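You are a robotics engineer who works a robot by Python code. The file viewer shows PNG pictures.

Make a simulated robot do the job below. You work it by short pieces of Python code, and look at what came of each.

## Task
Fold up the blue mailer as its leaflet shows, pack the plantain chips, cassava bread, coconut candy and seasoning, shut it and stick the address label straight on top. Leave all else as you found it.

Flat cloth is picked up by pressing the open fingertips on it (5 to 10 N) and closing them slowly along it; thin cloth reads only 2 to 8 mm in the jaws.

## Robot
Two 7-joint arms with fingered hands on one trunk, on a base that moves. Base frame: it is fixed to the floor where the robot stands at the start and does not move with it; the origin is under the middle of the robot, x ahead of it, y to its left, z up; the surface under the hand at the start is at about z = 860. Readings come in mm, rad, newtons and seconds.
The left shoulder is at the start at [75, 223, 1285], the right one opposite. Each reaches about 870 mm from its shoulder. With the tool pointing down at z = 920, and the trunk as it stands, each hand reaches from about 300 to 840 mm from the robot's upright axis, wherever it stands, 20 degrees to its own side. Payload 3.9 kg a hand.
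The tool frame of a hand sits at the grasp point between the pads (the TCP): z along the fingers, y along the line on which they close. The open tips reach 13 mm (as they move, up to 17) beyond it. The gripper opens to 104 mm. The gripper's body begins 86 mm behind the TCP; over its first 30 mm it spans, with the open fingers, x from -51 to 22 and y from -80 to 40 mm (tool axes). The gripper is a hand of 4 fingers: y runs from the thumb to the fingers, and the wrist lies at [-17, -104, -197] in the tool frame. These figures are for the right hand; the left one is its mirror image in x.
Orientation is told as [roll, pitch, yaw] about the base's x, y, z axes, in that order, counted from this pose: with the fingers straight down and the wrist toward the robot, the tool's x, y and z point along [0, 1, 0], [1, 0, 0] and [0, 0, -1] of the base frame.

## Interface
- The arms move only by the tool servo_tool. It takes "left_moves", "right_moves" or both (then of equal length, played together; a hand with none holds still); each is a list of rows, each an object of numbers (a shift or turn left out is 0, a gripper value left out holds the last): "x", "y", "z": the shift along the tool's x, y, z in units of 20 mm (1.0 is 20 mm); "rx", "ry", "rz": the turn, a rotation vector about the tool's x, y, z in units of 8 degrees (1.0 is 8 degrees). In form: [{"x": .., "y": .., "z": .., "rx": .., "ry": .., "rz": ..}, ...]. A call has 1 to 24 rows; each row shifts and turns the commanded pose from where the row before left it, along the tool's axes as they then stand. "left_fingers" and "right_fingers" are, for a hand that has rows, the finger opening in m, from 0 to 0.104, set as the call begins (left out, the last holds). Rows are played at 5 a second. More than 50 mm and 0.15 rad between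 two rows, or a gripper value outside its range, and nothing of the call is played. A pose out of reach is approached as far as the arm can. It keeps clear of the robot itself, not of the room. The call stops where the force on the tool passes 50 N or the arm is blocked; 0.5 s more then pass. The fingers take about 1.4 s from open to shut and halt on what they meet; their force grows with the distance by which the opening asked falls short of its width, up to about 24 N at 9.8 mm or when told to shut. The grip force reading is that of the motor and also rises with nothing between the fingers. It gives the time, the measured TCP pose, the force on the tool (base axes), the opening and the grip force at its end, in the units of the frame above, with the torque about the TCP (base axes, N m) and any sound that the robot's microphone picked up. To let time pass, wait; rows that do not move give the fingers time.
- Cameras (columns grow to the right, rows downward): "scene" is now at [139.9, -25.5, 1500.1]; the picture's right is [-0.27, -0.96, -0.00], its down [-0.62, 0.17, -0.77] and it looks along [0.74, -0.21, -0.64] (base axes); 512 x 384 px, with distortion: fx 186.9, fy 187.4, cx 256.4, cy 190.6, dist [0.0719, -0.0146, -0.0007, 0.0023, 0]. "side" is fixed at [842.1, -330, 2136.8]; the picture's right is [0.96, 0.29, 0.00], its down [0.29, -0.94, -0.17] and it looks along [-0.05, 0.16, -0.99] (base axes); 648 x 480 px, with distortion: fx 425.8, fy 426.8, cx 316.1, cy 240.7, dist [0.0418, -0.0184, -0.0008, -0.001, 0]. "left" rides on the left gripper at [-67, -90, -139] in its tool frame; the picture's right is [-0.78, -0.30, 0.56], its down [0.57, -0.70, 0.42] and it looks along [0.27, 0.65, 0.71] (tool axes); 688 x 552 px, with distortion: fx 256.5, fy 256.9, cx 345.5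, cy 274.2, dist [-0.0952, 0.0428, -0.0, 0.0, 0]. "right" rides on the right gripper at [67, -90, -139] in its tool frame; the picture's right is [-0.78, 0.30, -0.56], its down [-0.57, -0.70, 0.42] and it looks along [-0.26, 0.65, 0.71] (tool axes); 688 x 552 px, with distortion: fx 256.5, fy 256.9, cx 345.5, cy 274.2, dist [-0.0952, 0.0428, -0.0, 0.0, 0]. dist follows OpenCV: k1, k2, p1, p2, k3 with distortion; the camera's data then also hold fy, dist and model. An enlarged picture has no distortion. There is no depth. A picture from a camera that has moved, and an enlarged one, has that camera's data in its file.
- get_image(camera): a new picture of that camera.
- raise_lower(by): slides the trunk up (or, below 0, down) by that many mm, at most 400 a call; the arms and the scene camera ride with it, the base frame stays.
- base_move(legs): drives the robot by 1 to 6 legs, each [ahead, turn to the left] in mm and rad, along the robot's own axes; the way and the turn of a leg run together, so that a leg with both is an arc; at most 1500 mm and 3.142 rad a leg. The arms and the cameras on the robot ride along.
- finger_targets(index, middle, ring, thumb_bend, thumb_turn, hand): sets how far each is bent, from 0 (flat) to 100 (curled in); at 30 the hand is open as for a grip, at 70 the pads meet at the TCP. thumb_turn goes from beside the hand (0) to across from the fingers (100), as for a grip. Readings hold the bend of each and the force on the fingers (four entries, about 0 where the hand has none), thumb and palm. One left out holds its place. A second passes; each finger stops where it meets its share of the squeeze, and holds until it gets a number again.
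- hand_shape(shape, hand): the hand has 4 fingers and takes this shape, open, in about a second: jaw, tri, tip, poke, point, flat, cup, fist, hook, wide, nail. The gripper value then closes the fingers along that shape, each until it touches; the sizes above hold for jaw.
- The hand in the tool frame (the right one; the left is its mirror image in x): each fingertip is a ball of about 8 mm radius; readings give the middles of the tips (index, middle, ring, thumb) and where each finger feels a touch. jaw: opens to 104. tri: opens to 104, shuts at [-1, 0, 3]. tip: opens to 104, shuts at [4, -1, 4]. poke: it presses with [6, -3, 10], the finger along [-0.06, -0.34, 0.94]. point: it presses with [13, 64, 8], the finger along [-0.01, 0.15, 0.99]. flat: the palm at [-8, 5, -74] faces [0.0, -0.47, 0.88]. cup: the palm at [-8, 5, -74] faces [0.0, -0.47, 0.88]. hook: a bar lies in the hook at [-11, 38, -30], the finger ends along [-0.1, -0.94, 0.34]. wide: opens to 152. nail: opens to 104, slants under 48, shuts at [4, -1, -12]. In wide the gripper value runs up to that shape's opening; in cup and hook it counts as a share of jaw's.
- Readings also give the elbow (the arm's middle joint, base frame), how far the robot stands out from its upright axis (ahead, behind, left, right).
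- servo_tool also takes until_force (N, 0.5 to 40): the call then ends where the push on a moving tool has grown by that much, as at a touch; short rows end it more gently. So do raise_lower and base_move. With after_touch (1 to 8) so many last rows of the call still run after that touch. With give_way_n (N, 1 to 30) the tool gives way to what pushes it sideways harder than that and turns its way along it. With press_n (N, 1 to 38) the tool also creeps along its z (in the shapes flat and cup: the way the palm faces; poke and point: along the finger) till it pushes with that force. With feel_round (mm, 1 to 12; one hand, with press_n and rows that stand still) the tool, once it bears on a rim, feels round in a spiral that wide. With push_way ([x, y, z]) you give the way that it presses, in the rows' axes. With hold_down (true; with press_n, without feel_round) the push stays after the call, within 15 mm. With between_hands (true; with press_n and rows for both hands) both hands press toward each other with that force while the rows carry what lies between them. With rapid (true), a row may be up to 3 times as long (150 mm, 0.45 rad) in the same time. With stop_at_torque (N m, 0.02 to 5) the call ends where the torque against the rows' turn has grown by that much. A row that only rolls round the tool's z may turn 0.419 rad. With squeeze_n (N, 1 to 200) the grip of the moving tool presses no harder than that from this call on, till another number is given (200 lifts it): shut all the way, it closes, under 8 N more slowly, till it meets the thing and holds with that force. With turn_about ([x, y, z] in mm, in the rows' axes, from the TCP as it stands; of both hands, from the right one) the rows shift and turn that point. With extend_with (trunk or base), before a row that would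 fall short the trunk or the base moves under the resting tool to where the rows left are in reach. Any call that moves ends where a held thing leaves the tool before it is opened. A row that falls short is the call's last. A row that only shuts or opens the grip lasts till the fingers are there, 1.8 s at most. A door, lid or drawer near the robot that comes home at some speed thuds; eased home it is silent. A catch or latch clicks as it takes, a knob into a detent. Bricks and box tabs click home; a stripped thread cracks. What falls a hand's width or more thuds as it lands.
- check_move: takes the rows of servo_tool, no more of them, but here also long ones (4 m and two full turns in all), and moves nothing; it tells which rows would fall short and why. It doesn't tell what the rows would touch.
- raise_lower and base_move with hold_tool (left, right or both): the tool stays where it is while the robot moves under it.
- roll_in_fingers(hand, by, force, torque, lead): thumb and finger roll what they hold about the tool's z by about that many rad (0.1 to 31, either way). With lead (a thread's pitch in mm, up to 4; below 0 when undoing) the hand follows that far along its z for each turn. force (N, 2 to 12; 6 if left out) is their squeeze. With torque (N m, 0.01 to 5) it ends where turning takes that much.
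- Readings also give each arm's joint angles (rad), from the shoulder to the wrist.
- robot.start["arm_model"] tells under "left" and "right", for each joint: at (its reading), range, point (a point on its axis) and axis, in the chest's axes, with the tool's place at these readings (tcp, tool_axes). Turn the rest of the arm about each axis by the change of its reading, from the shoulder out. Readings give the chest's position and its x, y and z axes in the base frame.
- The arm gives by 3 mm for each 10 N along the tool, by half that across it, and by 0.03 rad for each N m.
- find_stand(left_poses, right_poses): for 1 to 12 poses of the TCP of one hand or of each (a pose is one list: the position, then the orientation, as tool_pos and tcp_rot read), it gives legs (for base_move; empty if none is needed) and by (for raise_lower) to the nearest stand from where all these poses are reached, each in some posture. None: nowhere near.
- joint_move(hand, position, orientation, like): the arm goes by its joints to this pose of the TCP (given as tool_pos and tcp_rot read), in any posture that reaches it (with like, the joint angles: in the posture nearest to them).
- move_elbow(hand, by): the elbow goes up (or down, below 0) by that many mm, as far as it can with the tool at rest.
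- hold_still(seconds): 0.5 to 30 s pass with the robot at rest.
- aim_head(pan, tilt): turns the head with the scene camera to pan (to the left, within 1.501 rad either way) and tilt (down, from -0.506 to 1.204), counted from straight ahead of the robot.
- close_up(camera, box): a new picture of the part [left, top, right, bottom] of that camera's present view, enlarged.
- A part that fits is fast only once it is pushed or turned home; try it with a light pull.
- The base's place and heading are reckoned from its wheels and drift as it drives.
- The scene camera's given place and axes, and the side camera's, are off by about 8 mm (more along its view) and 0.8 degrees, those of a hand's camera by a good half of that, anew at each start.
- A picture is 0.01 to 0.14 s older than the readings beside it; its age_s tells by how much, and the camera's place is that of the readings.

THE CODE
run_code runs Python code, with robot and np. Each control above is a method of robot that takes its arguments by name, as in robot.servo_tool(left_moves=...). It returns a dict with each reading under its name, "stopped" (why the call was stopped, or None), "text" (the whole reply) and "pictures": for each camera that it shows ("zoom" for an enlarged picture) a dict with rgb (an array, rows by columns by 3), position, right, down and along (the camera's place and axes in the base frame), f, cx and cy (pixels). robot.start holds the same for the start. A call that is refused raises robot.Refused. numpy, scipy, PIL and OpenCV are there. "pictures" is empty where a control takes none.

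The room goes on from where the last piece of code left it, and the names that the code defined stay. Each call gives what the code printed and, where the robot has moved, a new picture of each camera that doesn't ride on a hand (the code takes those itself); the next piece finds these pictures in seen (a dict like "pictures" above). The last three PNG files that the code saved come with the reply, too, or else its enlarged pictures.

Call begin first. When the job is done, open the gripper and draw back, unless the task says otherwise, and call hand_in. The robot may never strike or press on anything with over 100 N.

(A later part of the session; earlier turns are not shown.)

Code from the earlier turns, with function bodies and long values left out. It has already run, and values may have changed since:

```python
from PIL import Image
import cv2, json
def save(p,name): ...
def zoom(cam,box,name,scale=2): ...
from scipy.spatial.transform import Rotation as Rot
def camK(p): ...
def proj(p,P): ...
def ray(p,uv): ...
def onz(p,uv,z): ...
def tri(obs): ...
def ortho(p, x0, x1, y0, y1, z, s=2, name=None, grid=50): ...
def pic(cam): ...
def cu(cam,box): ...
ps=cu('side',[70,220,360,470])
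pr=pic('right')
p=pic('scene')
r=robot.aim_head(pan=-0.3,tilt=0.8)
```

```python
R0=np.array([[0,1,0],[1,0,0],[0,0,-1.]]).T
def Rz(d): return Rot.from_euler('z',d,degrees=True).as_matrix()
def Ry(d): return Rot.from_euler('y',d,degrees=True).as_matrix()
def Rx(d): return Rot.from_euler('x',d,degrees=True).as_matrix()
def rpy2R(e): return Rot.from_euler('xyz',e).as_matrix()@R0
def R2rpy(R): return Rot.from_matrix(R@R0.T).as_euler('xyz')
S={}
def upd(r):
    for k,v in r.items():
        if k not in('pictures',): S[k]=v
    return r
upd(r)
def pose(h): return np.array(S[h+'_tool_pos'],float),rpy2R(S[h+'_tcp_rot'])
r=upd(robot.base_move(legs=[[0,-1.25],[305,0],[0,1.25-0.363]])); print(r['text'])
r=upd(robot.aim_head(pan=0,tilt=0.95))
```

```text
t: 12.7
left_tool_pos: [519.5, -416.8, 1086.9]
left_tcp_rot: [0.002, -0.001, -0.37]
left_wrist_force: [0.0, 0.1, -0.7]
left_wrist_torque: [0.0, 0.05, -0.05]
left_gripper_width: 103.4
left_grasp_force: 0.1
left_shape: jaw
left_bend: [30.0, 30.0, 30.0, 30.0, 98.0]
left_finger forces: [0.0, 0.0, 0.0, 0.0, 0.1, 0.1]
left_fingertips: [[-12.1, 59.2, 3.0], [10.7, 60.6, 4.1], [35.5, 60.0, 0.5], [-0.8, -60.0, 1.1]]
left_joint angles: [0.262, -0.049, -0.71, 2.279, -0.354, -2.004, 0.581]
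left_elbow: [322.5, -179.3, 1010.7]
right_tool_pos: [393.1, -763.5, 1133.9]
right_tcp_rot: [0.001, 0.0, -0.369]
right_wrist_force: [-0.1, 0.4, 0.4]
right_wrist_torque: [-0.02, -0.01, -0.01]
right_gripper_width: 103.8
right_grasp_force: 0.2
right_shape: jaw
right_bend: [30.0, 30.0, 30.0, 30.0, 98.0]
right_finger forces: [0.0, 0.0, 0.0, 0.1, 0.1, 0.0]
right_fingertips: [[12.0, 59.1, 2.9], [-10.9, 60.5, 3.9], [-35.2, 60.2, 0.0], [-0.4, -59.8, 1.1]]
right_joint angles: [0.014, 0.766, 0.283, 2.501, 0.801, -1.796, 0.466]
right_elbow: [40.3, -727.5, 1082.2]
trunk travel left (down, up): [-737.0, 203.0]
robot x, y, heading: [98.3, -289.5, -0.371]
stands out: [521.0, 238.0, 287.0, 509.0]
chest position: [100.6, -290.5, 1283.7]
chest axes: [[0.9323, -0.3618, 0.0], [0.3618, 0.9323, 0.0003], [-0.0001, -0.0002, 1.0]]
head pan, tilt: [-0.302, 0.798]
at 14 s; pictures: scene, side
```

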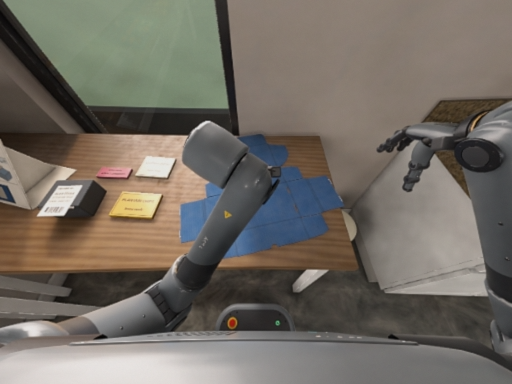

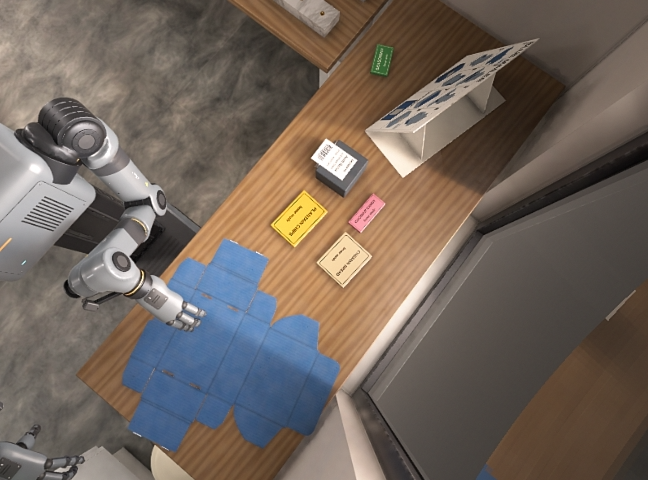

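```python
TY=-20.8; RT=Rz(TY); OT=np.array([240,-695,860.])
def T2B(p): return np.asarray(p,float)@RT.T+OT
def B2T(p): return (np.asarray(p,float)-OT)@RT
def ori(yaw=0,pitch=0,roll=0):
    # table-frame orientation; pitch>0: fingers lean forward (away from wrist); roll>0: fingers lean to the left
    return Rz(yaw)@Ry(-pitch)@Rx(roll)@R0
def tp(h):
    p,R=pose(h); return B2T(p),RT.T@R
def tips(h):
    p,R=tp(h); return p+np.array(S[h+'_fingertips'])@R.T
def ypr(R):
    e=Rot.from_matrix(R@R0.T).as_euler('xyz',degrees=True); return np.array([e[2],-e[1],e[0]])
def st(hs=('left','right')):
    for h in hs:
        p,R=tp(h)
        print(h[0].upper(),p,'ypr',ypr(R),'F',np.array(S[h+'_wrist_force'])@RT,'w',S[h+'_gripper_width'],'ff',S[h+'_finger forces'],'q',np.round(S[h+'_joint angles'],2).tolist(),'elb',B2T(S[h+'_elbow']).round())
def interp(a,b,n):
    (p0,Ra),(p1,Rb)=a,b; rv=Rot.from_matrix(Ra.T@Rb).as_rotvec()
    return [(p0+(p1-p0)*k/n,Ra@Rot.from_rotvec(rv*k/n).as_matrix()) for k in range(1,n+1)]
def nsteps(a,b,mm,deg):
    return max(1,int(np.ceil(max(np.linalg.norm(b[0]-a[0])/mm,np.degrees(Rot.from_matrix(a[1].T@b[1]).magnitude())/deg)-1e-6)))
def rows(a,seq):
    out=[];p,R=a
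    for q,Q in seq:
        d=R.T@(q-p)/20; r=np.degrees(Rot.from_matrix(R.T@Q).as_rotvec())/8
        out.append(dict(x=float(d[0]),y=float(d[1]),z=float(d[2]),rx=float(r[0]),ry=float(r[1]),rz=float(r[2]))); p,R=q,Q
    return out
def norm_wp(h,w):
    if w is None: return None
    if isinstance(w,tuple): w=[w]
    out=[];R=tp(h)[1]
    for p,Q in w:
        if Q is not None: R=Q
        out.append((np.array(p,float),R))
    return out
def plan(L,R,mm,deg):
    W={h:norm_wp(h,w) for h,w in(('left',L),('right',R)) if w is not None}
    n=max(len(w) for w in W.values())
    for h in W: W[h]+= [W[h][-1]]*(n-len(W[h]))
    cur={h:tp(h) for h in W}; seq={h:[] for h in W}
    for i in range(n):
        k=max(nsteps(cur[h],W[h][i],mm,deg) for h in W)
        for h in W: seq[h]+=interp(cur[h],W[h][i],k); cur[h]=W[h][i]
    return {h:rows(tp(h),seq[h]) for h in W}
def extra(r):
    ls=[l for l in r['text'].split('\n') if not any(l.startswith(k) for k in('t:','left_','right_','trunk travel','robot x','stands out','chest ','head pan'))]
    ls+=[l for l in r['text'].split('\n') if 'touch' in l and l not in ls]
    ls=[l for l in ls if l.strip()]
    if ls: print('  >>',' | '.join(ls))
def mv(L=None,R=None,mm=25,deg=6,lf=None,rf=None,show=True,**kw):
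    P=plan(L,R,mm,deg); n=len(next(iter(P.values())))
    for i in range(0,n,24):
        a={h+'_moves':P[h][i:i+24] for h in P}
        if lf is not None: a['left_fingers']=lf/1000
        if rf is not None: a['right_fingers']=rf/1000
        r=upd(robot.servo_tool(**a,**kw)); extra(r)
        if r['stopped']: print('STOPPED',r['stopped']); break
    if show: st(list(P))
    return r
def m1(h,w,f=None,**kw):
    return mv(L=w,lf=f,**kw) if h=='left' else mv(R=w,rf=f,**kw)
def rel(h,d,**kw): return m1(h,(tp(h)[0]+np.array(d,float),None),**kw)
def chk(L=None,R=None,mm=400,deg=90):
    P=plan(L,R,mm,deg); r=robot.check_move(**{h+'_moves':P[h] for h in P}); print(r['text']); return r
def shape(h,s): r=upd(robot.hand_shape(shape=s,hand=h)); extra(r); return r
def fing(h,**k): r=upd(robot.finger_targets(hand=h,**k)); extra(r); return r
def toT(p):
    q=dict(p); q['position']=B2T(p['position'])
    for k in('right','down','along'): q[k]=np.array(p[k])@RT
    return q
def pic(cam): return toT(robot.get_image(camera=cam)['pictures'][cam])
def cu(cam,box): return toT(robot.close_up(camera=cam,box=[float(b) for b in box])['pictures']['zoom'])
def big(p,name,s=2):
    im=Image.fromarray(p['rgb']); im.resize((int(im.width*s),int(im.height*s)),Image.LANCZOS).save(name)
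st()
print(B2T([98.3,-289.5,860]))
mv(L=([130,620,200],ori(-30,20)),R=([130,0,200],ori(30,20)))
```

```text
L [162.7 359.1 226.9] ypr [-0.4  0.1  0.1] F [ 0.2  0.4 -0.3] w 103.4 ff [0.0, 0.0, 0.0, 0.0, 0.1, 0.1] q [0.26, -0.05, -0.71, 2.28, -0.35, -2.0, 0.58] elb [-106.  511.  151.]
R [167.3  -9.9 273.8] ypr [-0.3 -0.   0.1] F [-0.   0.3  0.5] w 103.8 ff [0.0, 0.0, 0.1, 0.0, 0.0, 0.0] q [0.02, 0.76, 0.28, 2.5, 0.8, -1.8, 0.47] elb [-175. -101.  222.]
[-276.5  328.8    0. ]
  >> left hand out of reach, approached as far as the arm can: row 4 (row 4: the arm would meet the robot's body; short by 14.0 mm and 0.035 rad) | right hand out of reach, approached as far as the arm can: row 4 (row 4: joint 4, 6 at its end (1 is at the shoulder); short by 7.0 mm and 0.052 rad) | left joints allow a turn about the tool's z of: [0.0, 0.0] | right joints allow a turn about the tool's z of: [0.698, -3.84]
L [151.3 440.9 219.8] ypr [-9.5  6.1 -1.2] F [0.  0.  0.2] w 103.4 ff [0.0, 0.0, 0.0, 0.1, 0.1, 0.1] q [-0.04, -0.12, -0.52, 2.51, -0.32, -1.78, 0.12] elb [-188.  498.  136.]
R [157.4  -8.6 251.7] ypr [7.9 5.4 1.2] F [ 0.1  0.6 -0.1] w 103.6 ff [0.0, 0.1, 0.0, 0.0, 0.0, 0.0] q [0.19, 0.1, 0.4, 2.51, 0.4, -2.01, -0.18] elb [-124.   69.  147.]
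at 16 s; pictures: scene, side
```

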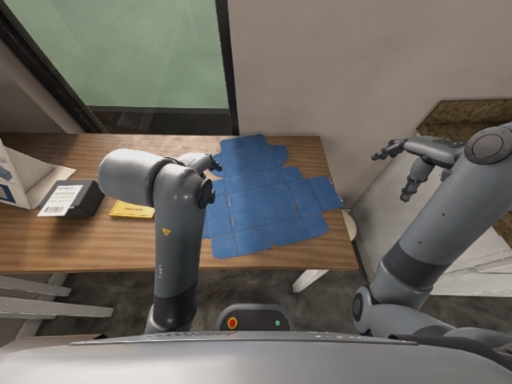

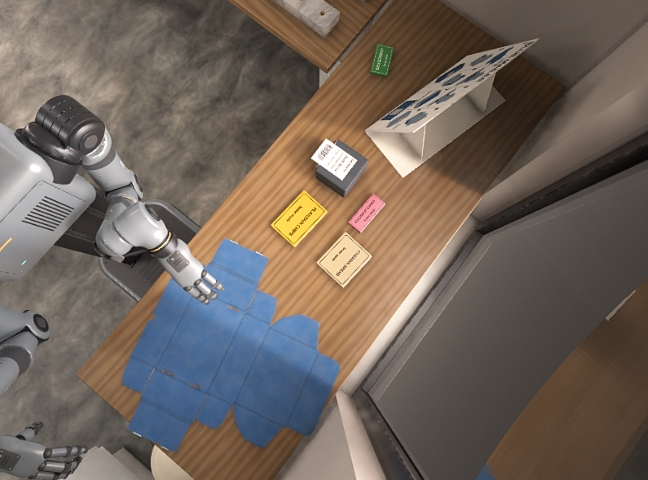

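```python
AM=robot.start['arm_model']
def fk(h,q,full=False):
    m=AM[h]; R=np.eye(3); t=np.zeros(3); pts=[]; ax=[]
    for i in range(7):
        a=np.array(m['axis'][i]); a=a/np.linalg.norm(a); p=np.array(m['point'][i])
        pts.append(R@p+t); ax.append(R@a)
        Ri=Rot.from_rotvec(a*(q[i]-m['at'][i])).as_matrix()
        t=t+R@(p-Ri@p); R=R@Ri
    P=R@np.array(m['tcp'])+t; Q=R@np.array(m['tool_axes']).T
    return (P,Q,np.array(pts),np.array(ax)) if full else (P,Q)
def chestT():
    return B2T(S['chest position']),RT.T@np.array(S['chest axes']).T
for h in('left','right'):
    c,C=chestT(); P,Q,pts,ax=fk(h,S[h+'_joint angles'],True); print(c+C@P,tp(h)[0],ypr(C@Q)); print((pts-P)@Q); print(np.round(ax@Q,2).tolist())
def ik(h,p,R,q0,chest=None,it=80):
    c,C=chest if chest is not None else chestT()
    p=C.T@(np.array(p,float)-c); R=C.T@R; q=np.array(q0,float); rg=np.array(AM[h]['range'])
    for k in range(it):
        P,Q,pts,ax=fk(h,q,True)
        e=np.r_[(p-P)/300,Rot.from_matrix(R@Q.T).as_rotvec()]
        J=np.r_[np.cross(ax,P-pts).T/300,ax.T]
        Ji=J.T@np.linalg.inv(J@J.T+1e-3*np.eye(6))
        x=(q-rg.mean(1))/(rg[:,1]-rg[:,0])*2
        g=-0.15*x**5 if k<it-15 else 0*x
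        dq=Ji@e+(np.eye(7)-Ji@J)@g
        dq*=min(1,0.3/max(abs(dq).max(),1e-9)); q=np.clip(q+dq,rg[:,0],rg[:,1])
    return q,np.linalg.norm(e[:3])*300,np.degrees(np.linalg.norm(e[3:])),np.minimum(q-rg[:,0],rg[:,1]-q).min()
print(chestT())
qs=S['right_joint angles']
tests=[([200,280,10],ori(0,0)),([50,280,10],ori(0,0)),([200,280,10],ori(90,0)),([200,280,100],ori(90,0)),([200,100,50],ori(90,0)),([200,280,200],ori(45,0)),([0,280,0],ori(0,70)),([200,200,60],ori(90,50)),([400,280,10],ori(0,0)),([300,280,300],ori(90,20)),([200,280,50],ori(135,10)),([100,280,50],ori(-30,0))]
for du in(0,-100,-180):
  for dz in(0,100,190):
    c,C=chestT(); ch=(c+[du,0,dz],C)
    print(du,dz,[(lambda s:round(s[3],2) if s[1]<2 and s[2]<1 else 'X')(ik('right',p,R,qs,ch,50)) for p,R in tests])
```

```text
[152.4 441.9 218.7] [151.3 440.9 219.8] [-9.3  6.2 -1.2]
[[ -22.8 -332.9 -241.8]
 [  45.7 -344.5 -244.4]
 [  36.2 -355.6 -158.9]
 [   4.  -353.6   43.2]
 [ -18.3 -261.8  -19. ]
 [  16.8 -104.4 -196.5]
 [  16.8  -71.3 -152.6]]
[[-0.94, 0.12, 0.33], [0.17, 0.97, 0.15], [0.11, 0.13, -0.99], [-0.93, -0.33, -0.15], [0.11, -0.65, 0.75], [-0.99, -0.09, 0.07], [-0.0, -0.6, -0.8]]
[157.   -8.1 252.6] [157.4  -8.6 251.7] [7.9 5.7 1.2]
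[[ 235.3 -315.  -198.6]
 [ 166.1 -321.1 -201. ]
 [ 154.1 -314.9 -115.4]
 [ 112.1 -274.2   80.7]
 [  81.  -201.8   -0.4]
 [ -16.8 -104.4 -196.5]
 [ -16.8  -71.3 -152.6]]
[[-0.94, -0.11, -0.33], [0.09, -0.99, 0.08], [-0.14, 0.07, 0.99], [-0.88, -0.48, -0.09], [-0.16, 0.46, -0.87], [-0.98, -0.14, 0.11], [0.0, 0.6, 0.8]]
(array([-273.7,  329.2,  423.7]), array([[ 1.,  0.,  0.],
       [-0.,  1.,  0.],
       [-0., -0.,  1.]]))
0 0 [np.float64(0.52), np.float64(0.31), np.float64(0.62), np.float64(0.51), np.float64(0.54), np.float64(0.21), np.float64(0.52), np.float64(0.44), np.float64(0.47), np.float64(0.51), np.float64(0.4), np.float64(0.35)]
0 100 [np.float64(0.51), np.float64(0.61), np.float64(0.69), np.float64(0.63), np.float64(0.57), np.float64(0.34), np.float64(0.55), np.float64(0.37), np.float64(0.38), np.float64(0.55), np.float64(0.42), np.float64(0.44)]
0 190 [np.float64(0.44), np.float64(0.5), np.float64(0.57), np.float64(0.69), np.float64(0.65), np.float64(0.53), 'X', 'X', 'X', np.float64(0.59), np.float64(0.44), np.float64(0.42)]
-100 0 [np.float64(0.51), np.float64(0.49), np.float64(0.63), np.float64(0.55), np.float64(0.48), np.float64(0.49), np.float64(0.59), np.float64(0.34), np.float64(0.32), np.float64(0.43), np.float64(0.24), np.float64(0.35)]
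-100 100 [np.float64(0.47), np.float64(0.53), np.float64(0.58), np.float64(0.64), np.float64(0.55), np.float64(0.64), np.float64(0.48), 'X', 'X', np.float64(0.48), 'X', np.float64(0.4)]
-100 190 [np.float64(0.36), np.float64(0.46), 'X', np.float64(0.58), np.float64(0.49), np.float64(0.62), 'X', 'X', 'X', np.float64(0.54), 'X', np.float64(0.38)]
-180 0 [np.float64(0.49), np.float64(0.52), np.float64(0.56), np.float64(0.55), np.float64(0.45), np.float64(0.57), np.float64(0.46), 'X', 'X', 'X', 'X', np.float64(0.38)]
-180 100 [np.float64(0.41), np.float64(0.5), 'X', np.float64(0.54), 'X', np.float64(0.64), np.float64(0.4), 'X', 'X', 'X', 'X', np.float64(0.39)]
-180 190 [np.float64(0.25), np.float64(0.42), 'X', 'X', 'X', np.float64(0.57), 'X', 'X', 'X', 'X', 'X', np.float64(0.33)]
at 16 s; pictures: none, as the robot has not moved
```

```python
upd(robot.raise_lower(by=80))
mv(L=([170,600,220],ori(-40,10)),R=([170,20,200],ori(45,10)))
for s in ['nail','poke','point','tip','hook','flat','fist','jaw']:
    r=shape('right',s); print(s,S['right_bend'],S['right_fingertips'],S['right_gripper_width'])
st()
```

```text
>> left hand out of reach, approached as far as the arm can: row 1 (row 1: the arm would meet the robot's body; short by 22.0 mm and 0.07 rad) | left joints allow a turn about the tool's z of: [0.0, 0.0] | right joints allow a turn about the tool's z of: [0.524, -3.665]
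L [153.5 442.1 298.7] ypr [-9.3  6.1 -1.3] F [-0.1 -0.5 -0.3] w 103.4 ff [0.0, 0.0, 0.0, 0.0, 0.0, 0.1] q [-0.05, -0.13, -0.52, 2.51, -0.33, -1.77, 0.1] elb [-193.  499.  219.]
R [160.3  -2.7 315. ] ypr [12.8  6.2  1. ] F [ 1.3 -0.5 -0.1] w 103.6 ff [0.1, 0.1, 0.0, 0.1, 0.0, 0.0] q [0.12, 0.12, 0.4, 2.5, 0.5, -1.93, -0.22] elb [-143.   62.  225.]
nail [32.0, 92.0, 92.0, 30.0, 98.0] [[12.0, 58.2, 2.8], [-11.2, -3.8, -44.0], [-29.5, -7.4, -47.4], [-0.4, -59.8, 1.1]] 98.1
poke [72.0, 91.0, 91.0, 100.0, 85.0] [[6.9, -1.8, 2.9], [-11.0, -3.0, -42.9], [-30.0, -7.1, -46.8], [17.2, 2.0, -34.3]] 0.0
point [25.0, 98.0, 98.0, 10.0, 83.0] [[13.0, 67.8, -3.0], [-11.2, -6.8, -52.5], [-29.6, -9.9, -57.7], [22.8, 40.2, -21.4]] 0.0
tip [31.0, 94.0, 96.0, 36.0, 97.0] [[11.1, 58.1, 3.0], [-10.7, -4.4, -47.4], [-30.3, -7.9, -55.4], [2.6, -54.7, 2.6]] 96.2
hook [58.0, 51.0, 54.0, 76.0, 12.0] [[10.6, 35.0, -15.6], [-11.1, 38.9, -8.7], [-33.1, 34.1, -12.7], [50.7, 47.7, -41.8]] 40.3
flat [3.0, 3.0, 5.0, 35.0, 1.0] [[16.2, 93.5, -22.6], [-11.2, 102.4, -14.7], [-38.3, 92.1, -17.7], [42.6, 55.9, -45.4]] 96.0
fist [95.0, 97.0, 97.0, 0.0, 73.0] [[8.4, -4.2, -50.0], [-10.8, -6.5, -52.2], [-29.6, -9.3, -57.8], [28.6, 29.4, -17.7]] 0.2
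jaw [34.0, 37.0, 36.0, 36.0, 96.0] [[12.8, 53.1, 3.6], [-11.4, 50.1, 3.9], [-33.9, 52.1, 1.2], [3.9, -53.0, 2.5]] 89.2
L [153.4 442.  298.9] ypr [-9.2  6.1 -1.1] F [-0.9  0.4 -0.2] w 103.4 ff [0.0, 0.1, 0.0, 0.1, 0.1, 0.0] q [-0.05, -0.13, -0.52, 2.51, -0.33, -1.77, 0.1] elb [-193.  499.  219.]
R [158.5  -4.4 314.4] ypr [12.8  6.2  1. ] F [-0.2 -0.2  0.5] w 89.2 ff [0.1, 0.0, 0.1, 0.0, 0.0, 0.0] q [0.12, 0.11, 0.4, 2.5, 0.5, -1.93, -0.22] elb [-142.   61.  223.]
at 28 s; pictures: scene, side
```

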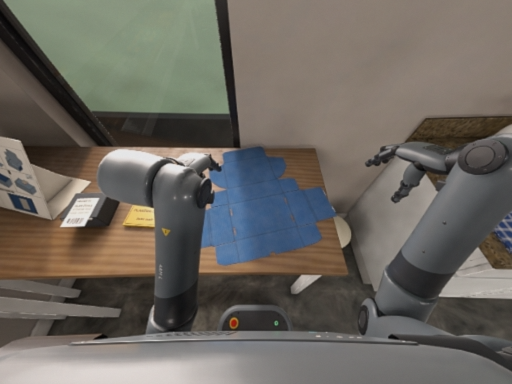

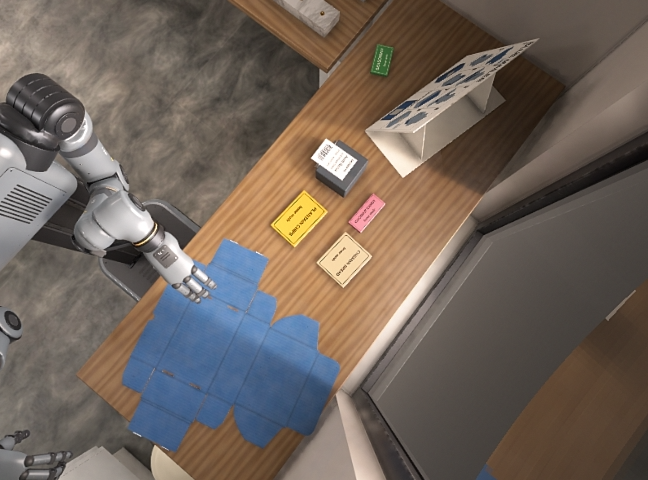

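```python
mv(L=([220,470,170],ori(-10,6)),R=([200,0,180],ori(13,6)))
mv(L=([200,620,170],ori(-40,10)),R=([170,20,170],ori(45,10)))
for h in('left','right'):
    q,e1,e2,m=ik(h,*tp(h),S[h+'_joint angles']); print(np.round(q,2).tolist(),m)
```

```text
>> left joints allow a turn about the tool's z of: [4.189, -0.873] | right joints allow a turn about the tool's z of: [1.047, -3.665]
L [220.7 468.7 170.6] ypr [-10.6   5.9   0.1] F [0.7 0.5 0.3] w 103.4 ff [0.0, 0.0, 0.0, 0.0, 0.0, 0.1] q [-0.09, 0.23, -0.42, 2.21, -0.04, -1.31, 0.3] elb [-204.  604.  215.]
R [203.    1.4 181.8] ypr [13.   5.7  0.1] F [-0.1  0.4  0.5] w 95.6 ff [0.0, 0.0, 0.0, 0.0, 0.1, 0.0] q [-0.15, 0.22, 0.17, 2.25, 0.47, -1.4, -0.22] elb [-223.   36.  223.]
  >> left joints allow a turn about the tool's z of: [3.316, -2.094] | right joints allow a turn about the tool's z of: [1.222, -3.142]
L [198.4 621.6 169.1] ypr [-39.6  10.3   0.1] F [-0.7 -0.5 -0.2] w 103.4 ff [0.1, 0.0, 0.0, 0.0, 0.0, 0.0] q [-0.24, 0.62, 0.12, 2.2, 1.06, -1.17, -0.48] elb [-241.  726.  271.]
R [166.9  19.9 169.2] ypr [45.  10.3 -0.1] F [ 0.8  0.2 -0.2] w 95.6 ff [0.0, 0.0, 0.0, 0.0, 0.0, 0.0] q [-0.21, 0.35, 0.28, 2.21, 1.04, -1.47, -0.74] elb [-243.   -2.  237.]
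[-0.27, 0.74, 0.08, 2.2, 1.11, -1.07, -0.43] 0.30984147724902966
[-0.31, 0.68, 0.18, 2.22, 1.22, -1.18, -0.61] 0.29090065003414267
at 34 s; pictures: scene, side
```

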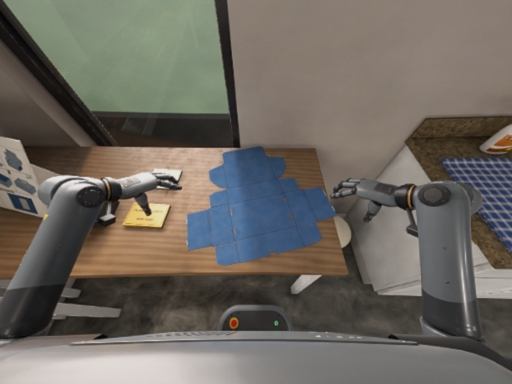

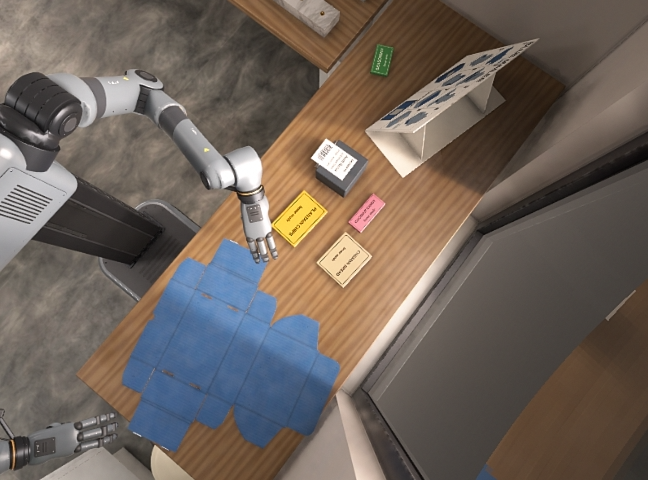

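```python
ps=cu('side',[70,220,380,470]); ortho(ps,-40,680,-60,680,0,1.7,'a.png')
shape('right','nail'); rel('right',[0,0,0],f=30); print(S['right_fingertips'],S['right_bend'])
def look(cam,P,w,name=None,s=2,show=True):
    p=pic(cam); uv=proj(p,np.array(P,float)); H,W=p['rgb'].shape[:2]; h=w*H/W
    x0=min(max(uv[0]-w/2,0),W-w); y0=min(max(uv[1]-h/2,0),H-h)
    z=cu(cam,[x0,y0,x0+w,y0+h])
    if name: big(z,name,s)
    return z
look('scene',tp('right')[0]+[0,-40,40],90,'b.png')
look('right',tp('right')[0],200,'c.png',1.5)
```

```text
>> right joints allow a turn about the tool's z of: [1.222, -3.142]
R [166.8  20.2 169.5] ypr [45.  10.3 -0.1] F [-0.2 -0.8 -0.2] w 28.8 ff [0.0, 0.1, 0.1, 0.0, 0.0, 0.1] q [-0.21, 0.35, 0.28, 2.21, 1.04, -1.47, -0.74] elb [-243.   -2.  237.]
[[8.9, 19.9, -12.5], [-10.8, -3.7, -46.0], [-29.5, -7.1, -53.5], [1.1, -22.6, -13.8]] [71.0, 93.0, 95.0, 50.0, 100.0]
at 41 s; pictures: scene, side, a.png, b.png, c.png
```

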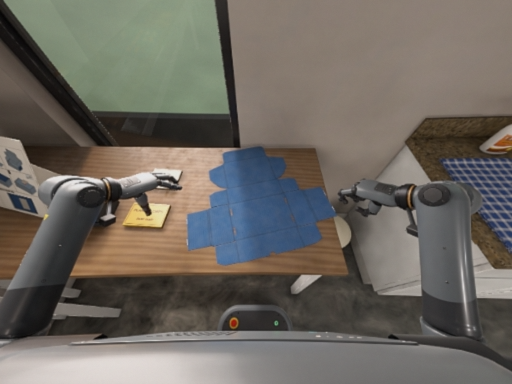

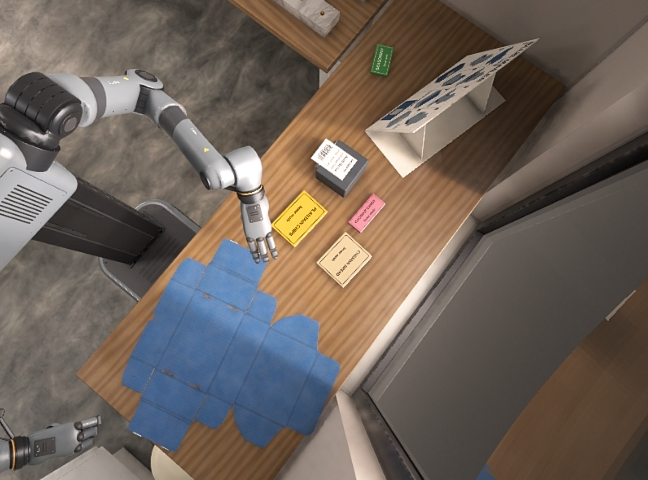

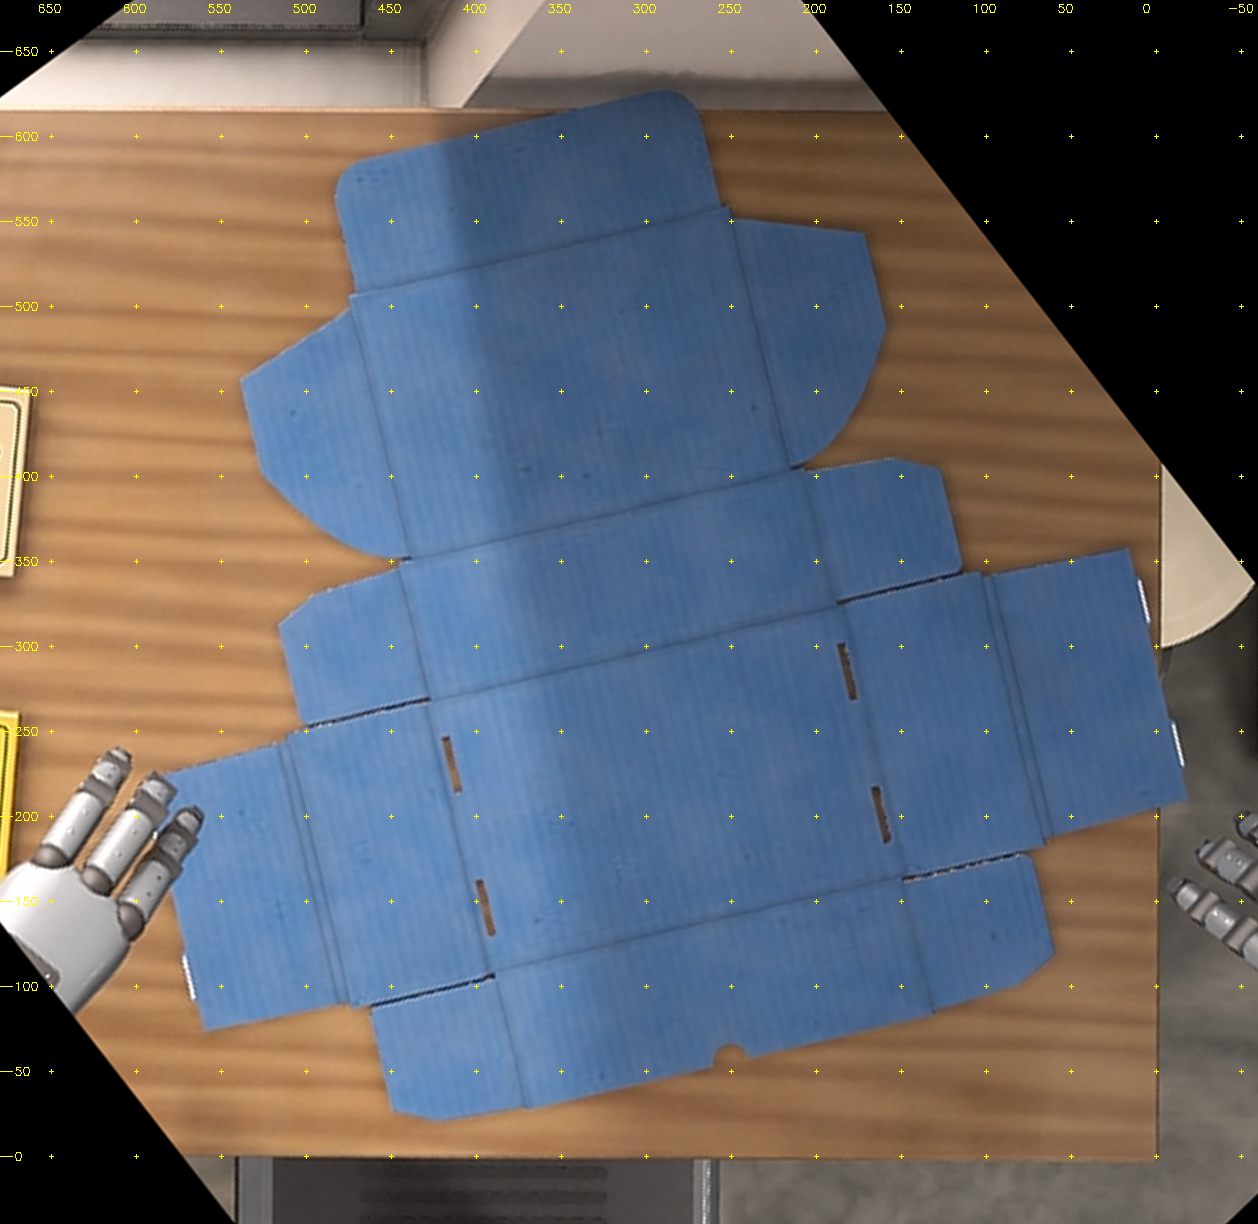

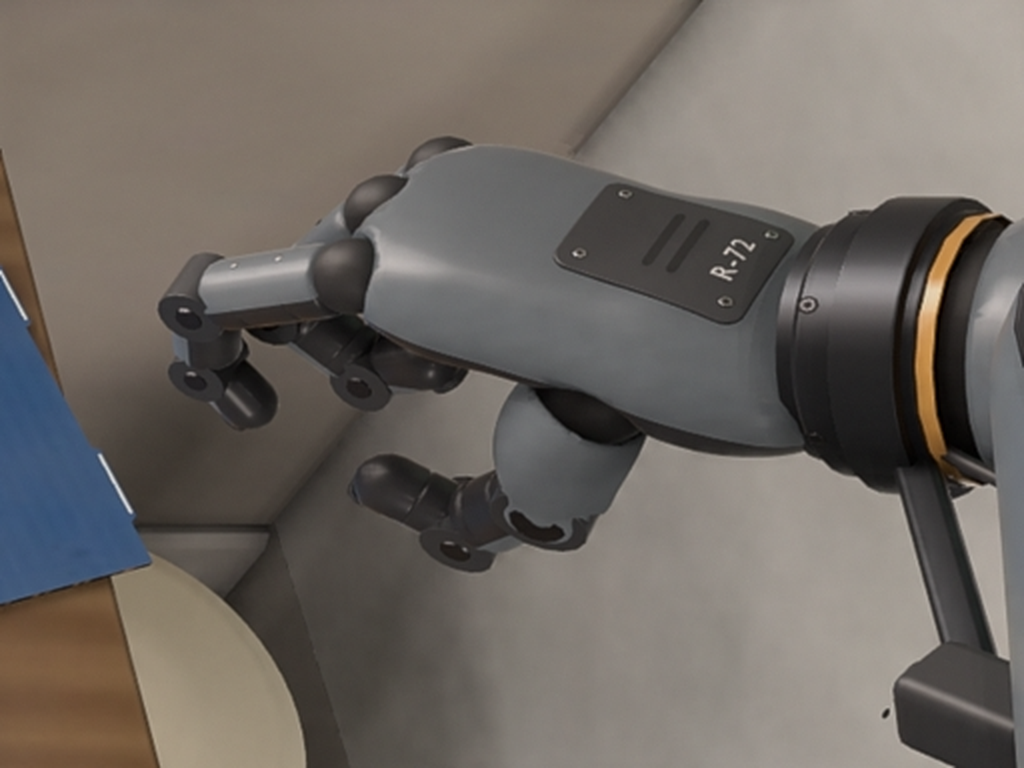

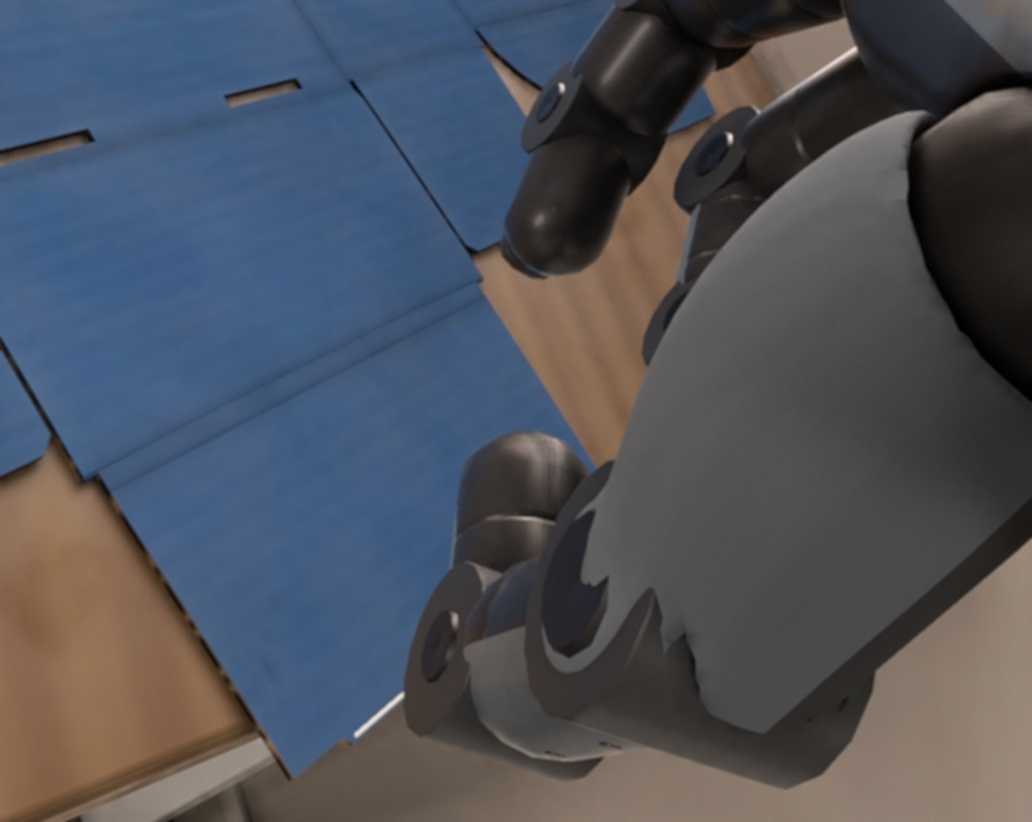

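```python
def inF(p,F):
    # camera in a frame F=(origin in T, yaw deg)
    R=Rz(F[1]); q=dict(p); q['position']=(p['position']-np.array(F[0],float))@R
    for k in('right','down','along'): q[k]=p[k]@R
    return q
mv(L=([200,720,200],ori(-40,10)),R=([170,-40,170],ori(45,10)))
F0=([215.4,288.2,0],13.4)
ps=cu('side',[110,225,360,460]); side_ref=ps
ortho(inF(ps,F0),-180,130,-20,320,2,3.5,'a.png',20)
ortho(inF(ps,F0),-180,130,-320,20,2,3.5,'b.png',20)
ortho(inF(ps,F0),70,420,-220,220,2,3,'c.png',20)
```

```text
>> left joints allow a turn about the tool's z of: [2.967, -2.793] | right joints allow a turn about the tool's z of: [1.745, -2.967]
L [200.5 719.8 201.6] ypr [-40.   10.    0.2] F [-0.1 -0.7  0.4] w 103.4 ff [0.0, 0.0, 0.0, 0.0, 0.1, 0.1] q [-0.21, 0.74, 0.36, 2.04, 1.33, -1.28, -0.65] elb [-230.  751.  299.]
R [171.3 -42.6 168.4] ypr [45.   9.9 -0.1] F [-0.1 -0.3 -0.5] w 30.1 ff [0.0, 0.0, 0.0, 0.0, 0.0, 0.1] q [-0.16, 0.44, 0.41, 2.08, 1.17, -1.51, -0.83] elb [-227.  -26.  246.]
at 42 s; pictures: scene, side, a.png, b.png, c.png
```

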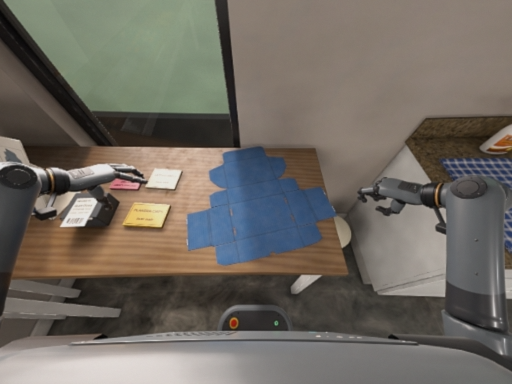

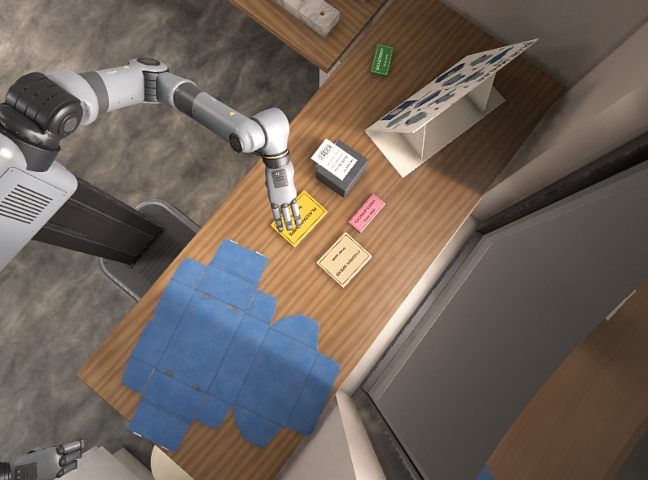

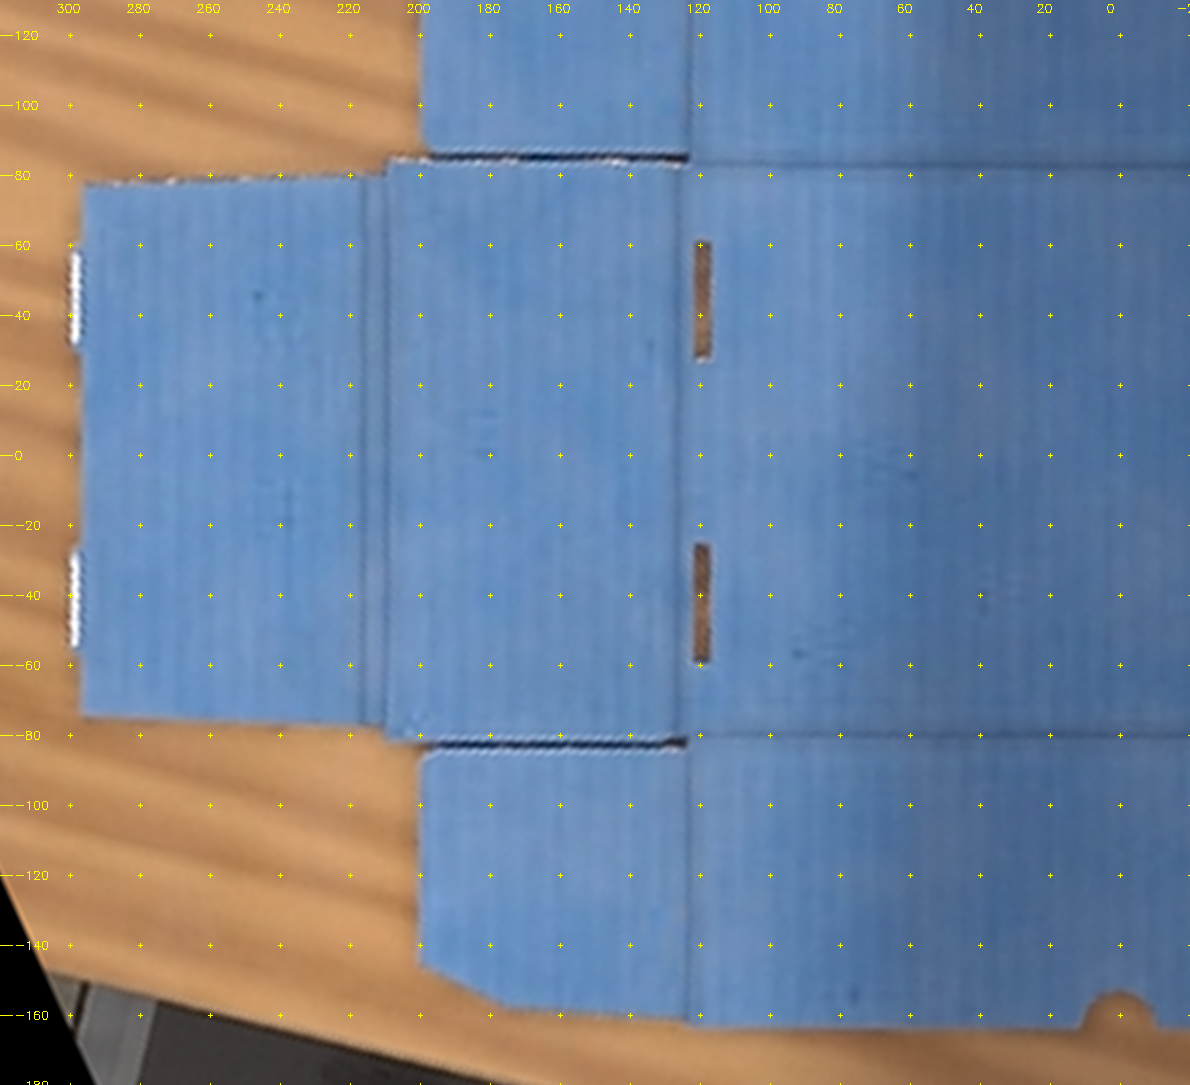

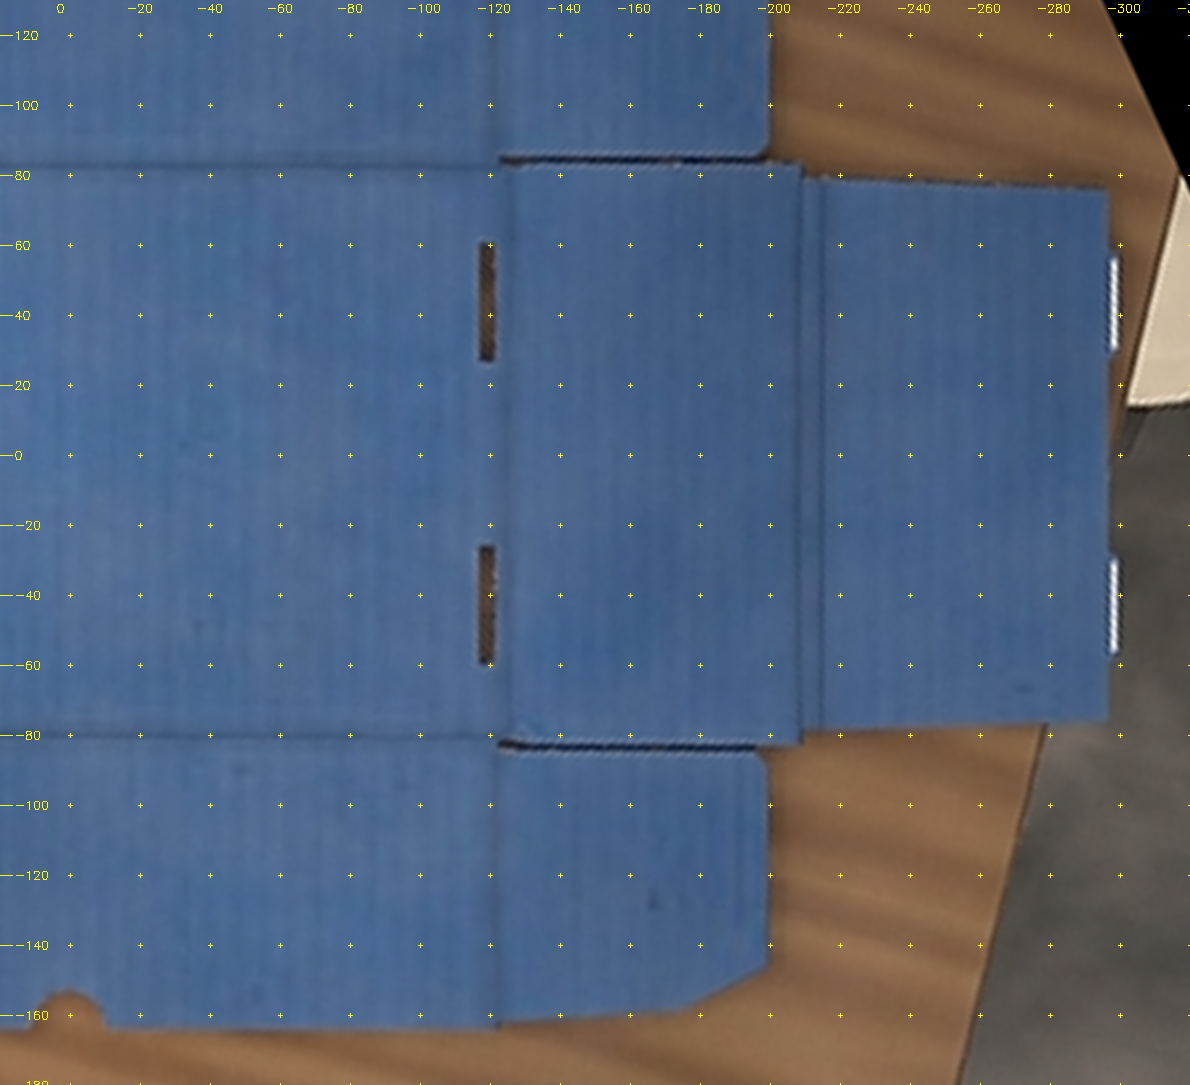

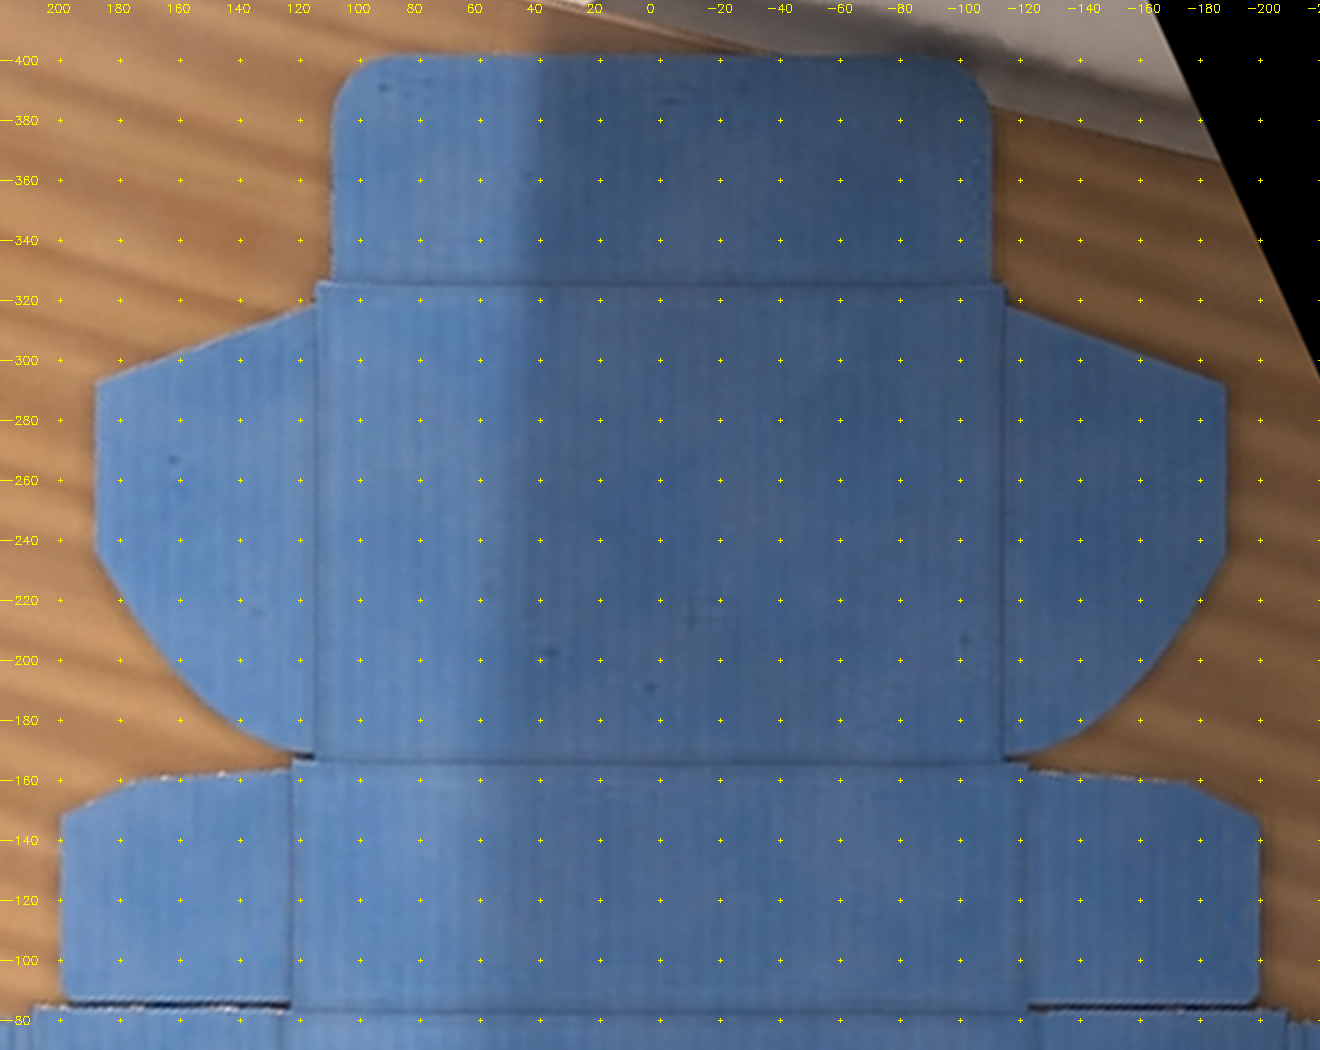

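```python
def raw(cam): return robot.get_image(camera=cam)['pictures'][cam]
CAL=[('side',raw('side')),('scene',raw('scene'))]
shape('right','fist'); shape('left','fist')
for w in [([200,150,170],ori(45,10)),([250,230,130],ori(0,0)),([200,200,150],ori(-25,-10,0)),([330,200,180],ori(70,-10,10)),([150,150,110],ori(10,10,-20))]:
    mv(R=w,mm=40,deg=8,show=False); robot.hold_still(seconds=0.5); CAL.append(('right',raw('right')))
mv(R=([170,-20,170],ori(45,10)),mm=40,deg=8,show=False)
for w in [([200,450,170],ori(-45,10)),([250,380,130],ori(0,0)),([200,400,150],ori(25,-10,0)),([330,400,180],ori(-70,-10,-10)),([130,450,110],ori(-10,10,20))]:
    mv(L=w,mm=40,deg=8,show=False); robot.hold_still(seconds=0.5); CAL.append(('left',raw('left')))
mv(L=([200,680,200],ori(-40,10)),mm=40,deg=8)
def sheet(ims,name,n=3,s=1):
    H=max(i.shape[0] for i in ims);W=max(i.shape[1] for i in ims); m=(len(ims)+n-1)//n
    out=np.zeros((H*m,W*n,3),np.uint8)
    for k,i in enumerate(ims): out[k//n*H:k//n*H+i.shape[0],k%n*W:k%n*W+i.shape[1]]=i
    if s!=1: out=cv2.resize(out,None,fx=s,fy=s,interpolation=cv2.INTER_AREA if s<1 else cv2.INTER_CUBIC)
    Image.fromarray(out).save(name)
sheet([p['rgb'] for c,p in CAL],'a.png',4,0.6)
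```

```text
>> right joints allow a turn about the tool's z of: [0.873, -3.491]
  >> right joints allow a turn about the tool's z of: [0.873, -4.189]
  >> right joints allow a turn about the tool's z of: [0.524, -4.538]
  >> right joints allow a turn about the tool's z of: [2.618, -0.873]
  >> right joints allow a turn about the tool's z of: [0.873, -5.236]
  >> right joints allow a turn about the tool's z of: [2.618, -2.967]
  >> left joints allow a turn about the tool's z of: [3.665, -1.222]
  >> left joints allow a turn about the tool's z of: [4.189, -0.698]
  >> left joints allow a turn about the tool's z of: [4.712, -0.349]
  >> left joints allow a turn about the tool's z of: [0.698, -2.443]
  >> left joints allow a turn about the tool's z of: [5.411, -1.047]
  >> left joints allow a turn about the tool's z of: [2.967, -0.175]
L [198.2 679.7 200.6] ypr [-40.   10.1  -0.1] F [ 0.8  0.1 -0.8] w 0.1 ff [0.0, 0.0, 0.1, 0.1, 0.0, 0.0] q [-0.44, 1.46, 0.12, 2.13, 1.7, -0.58, -0.48] elb [-228.  839.  474.]
at 76 s; pictures: scene, side, a.png
```

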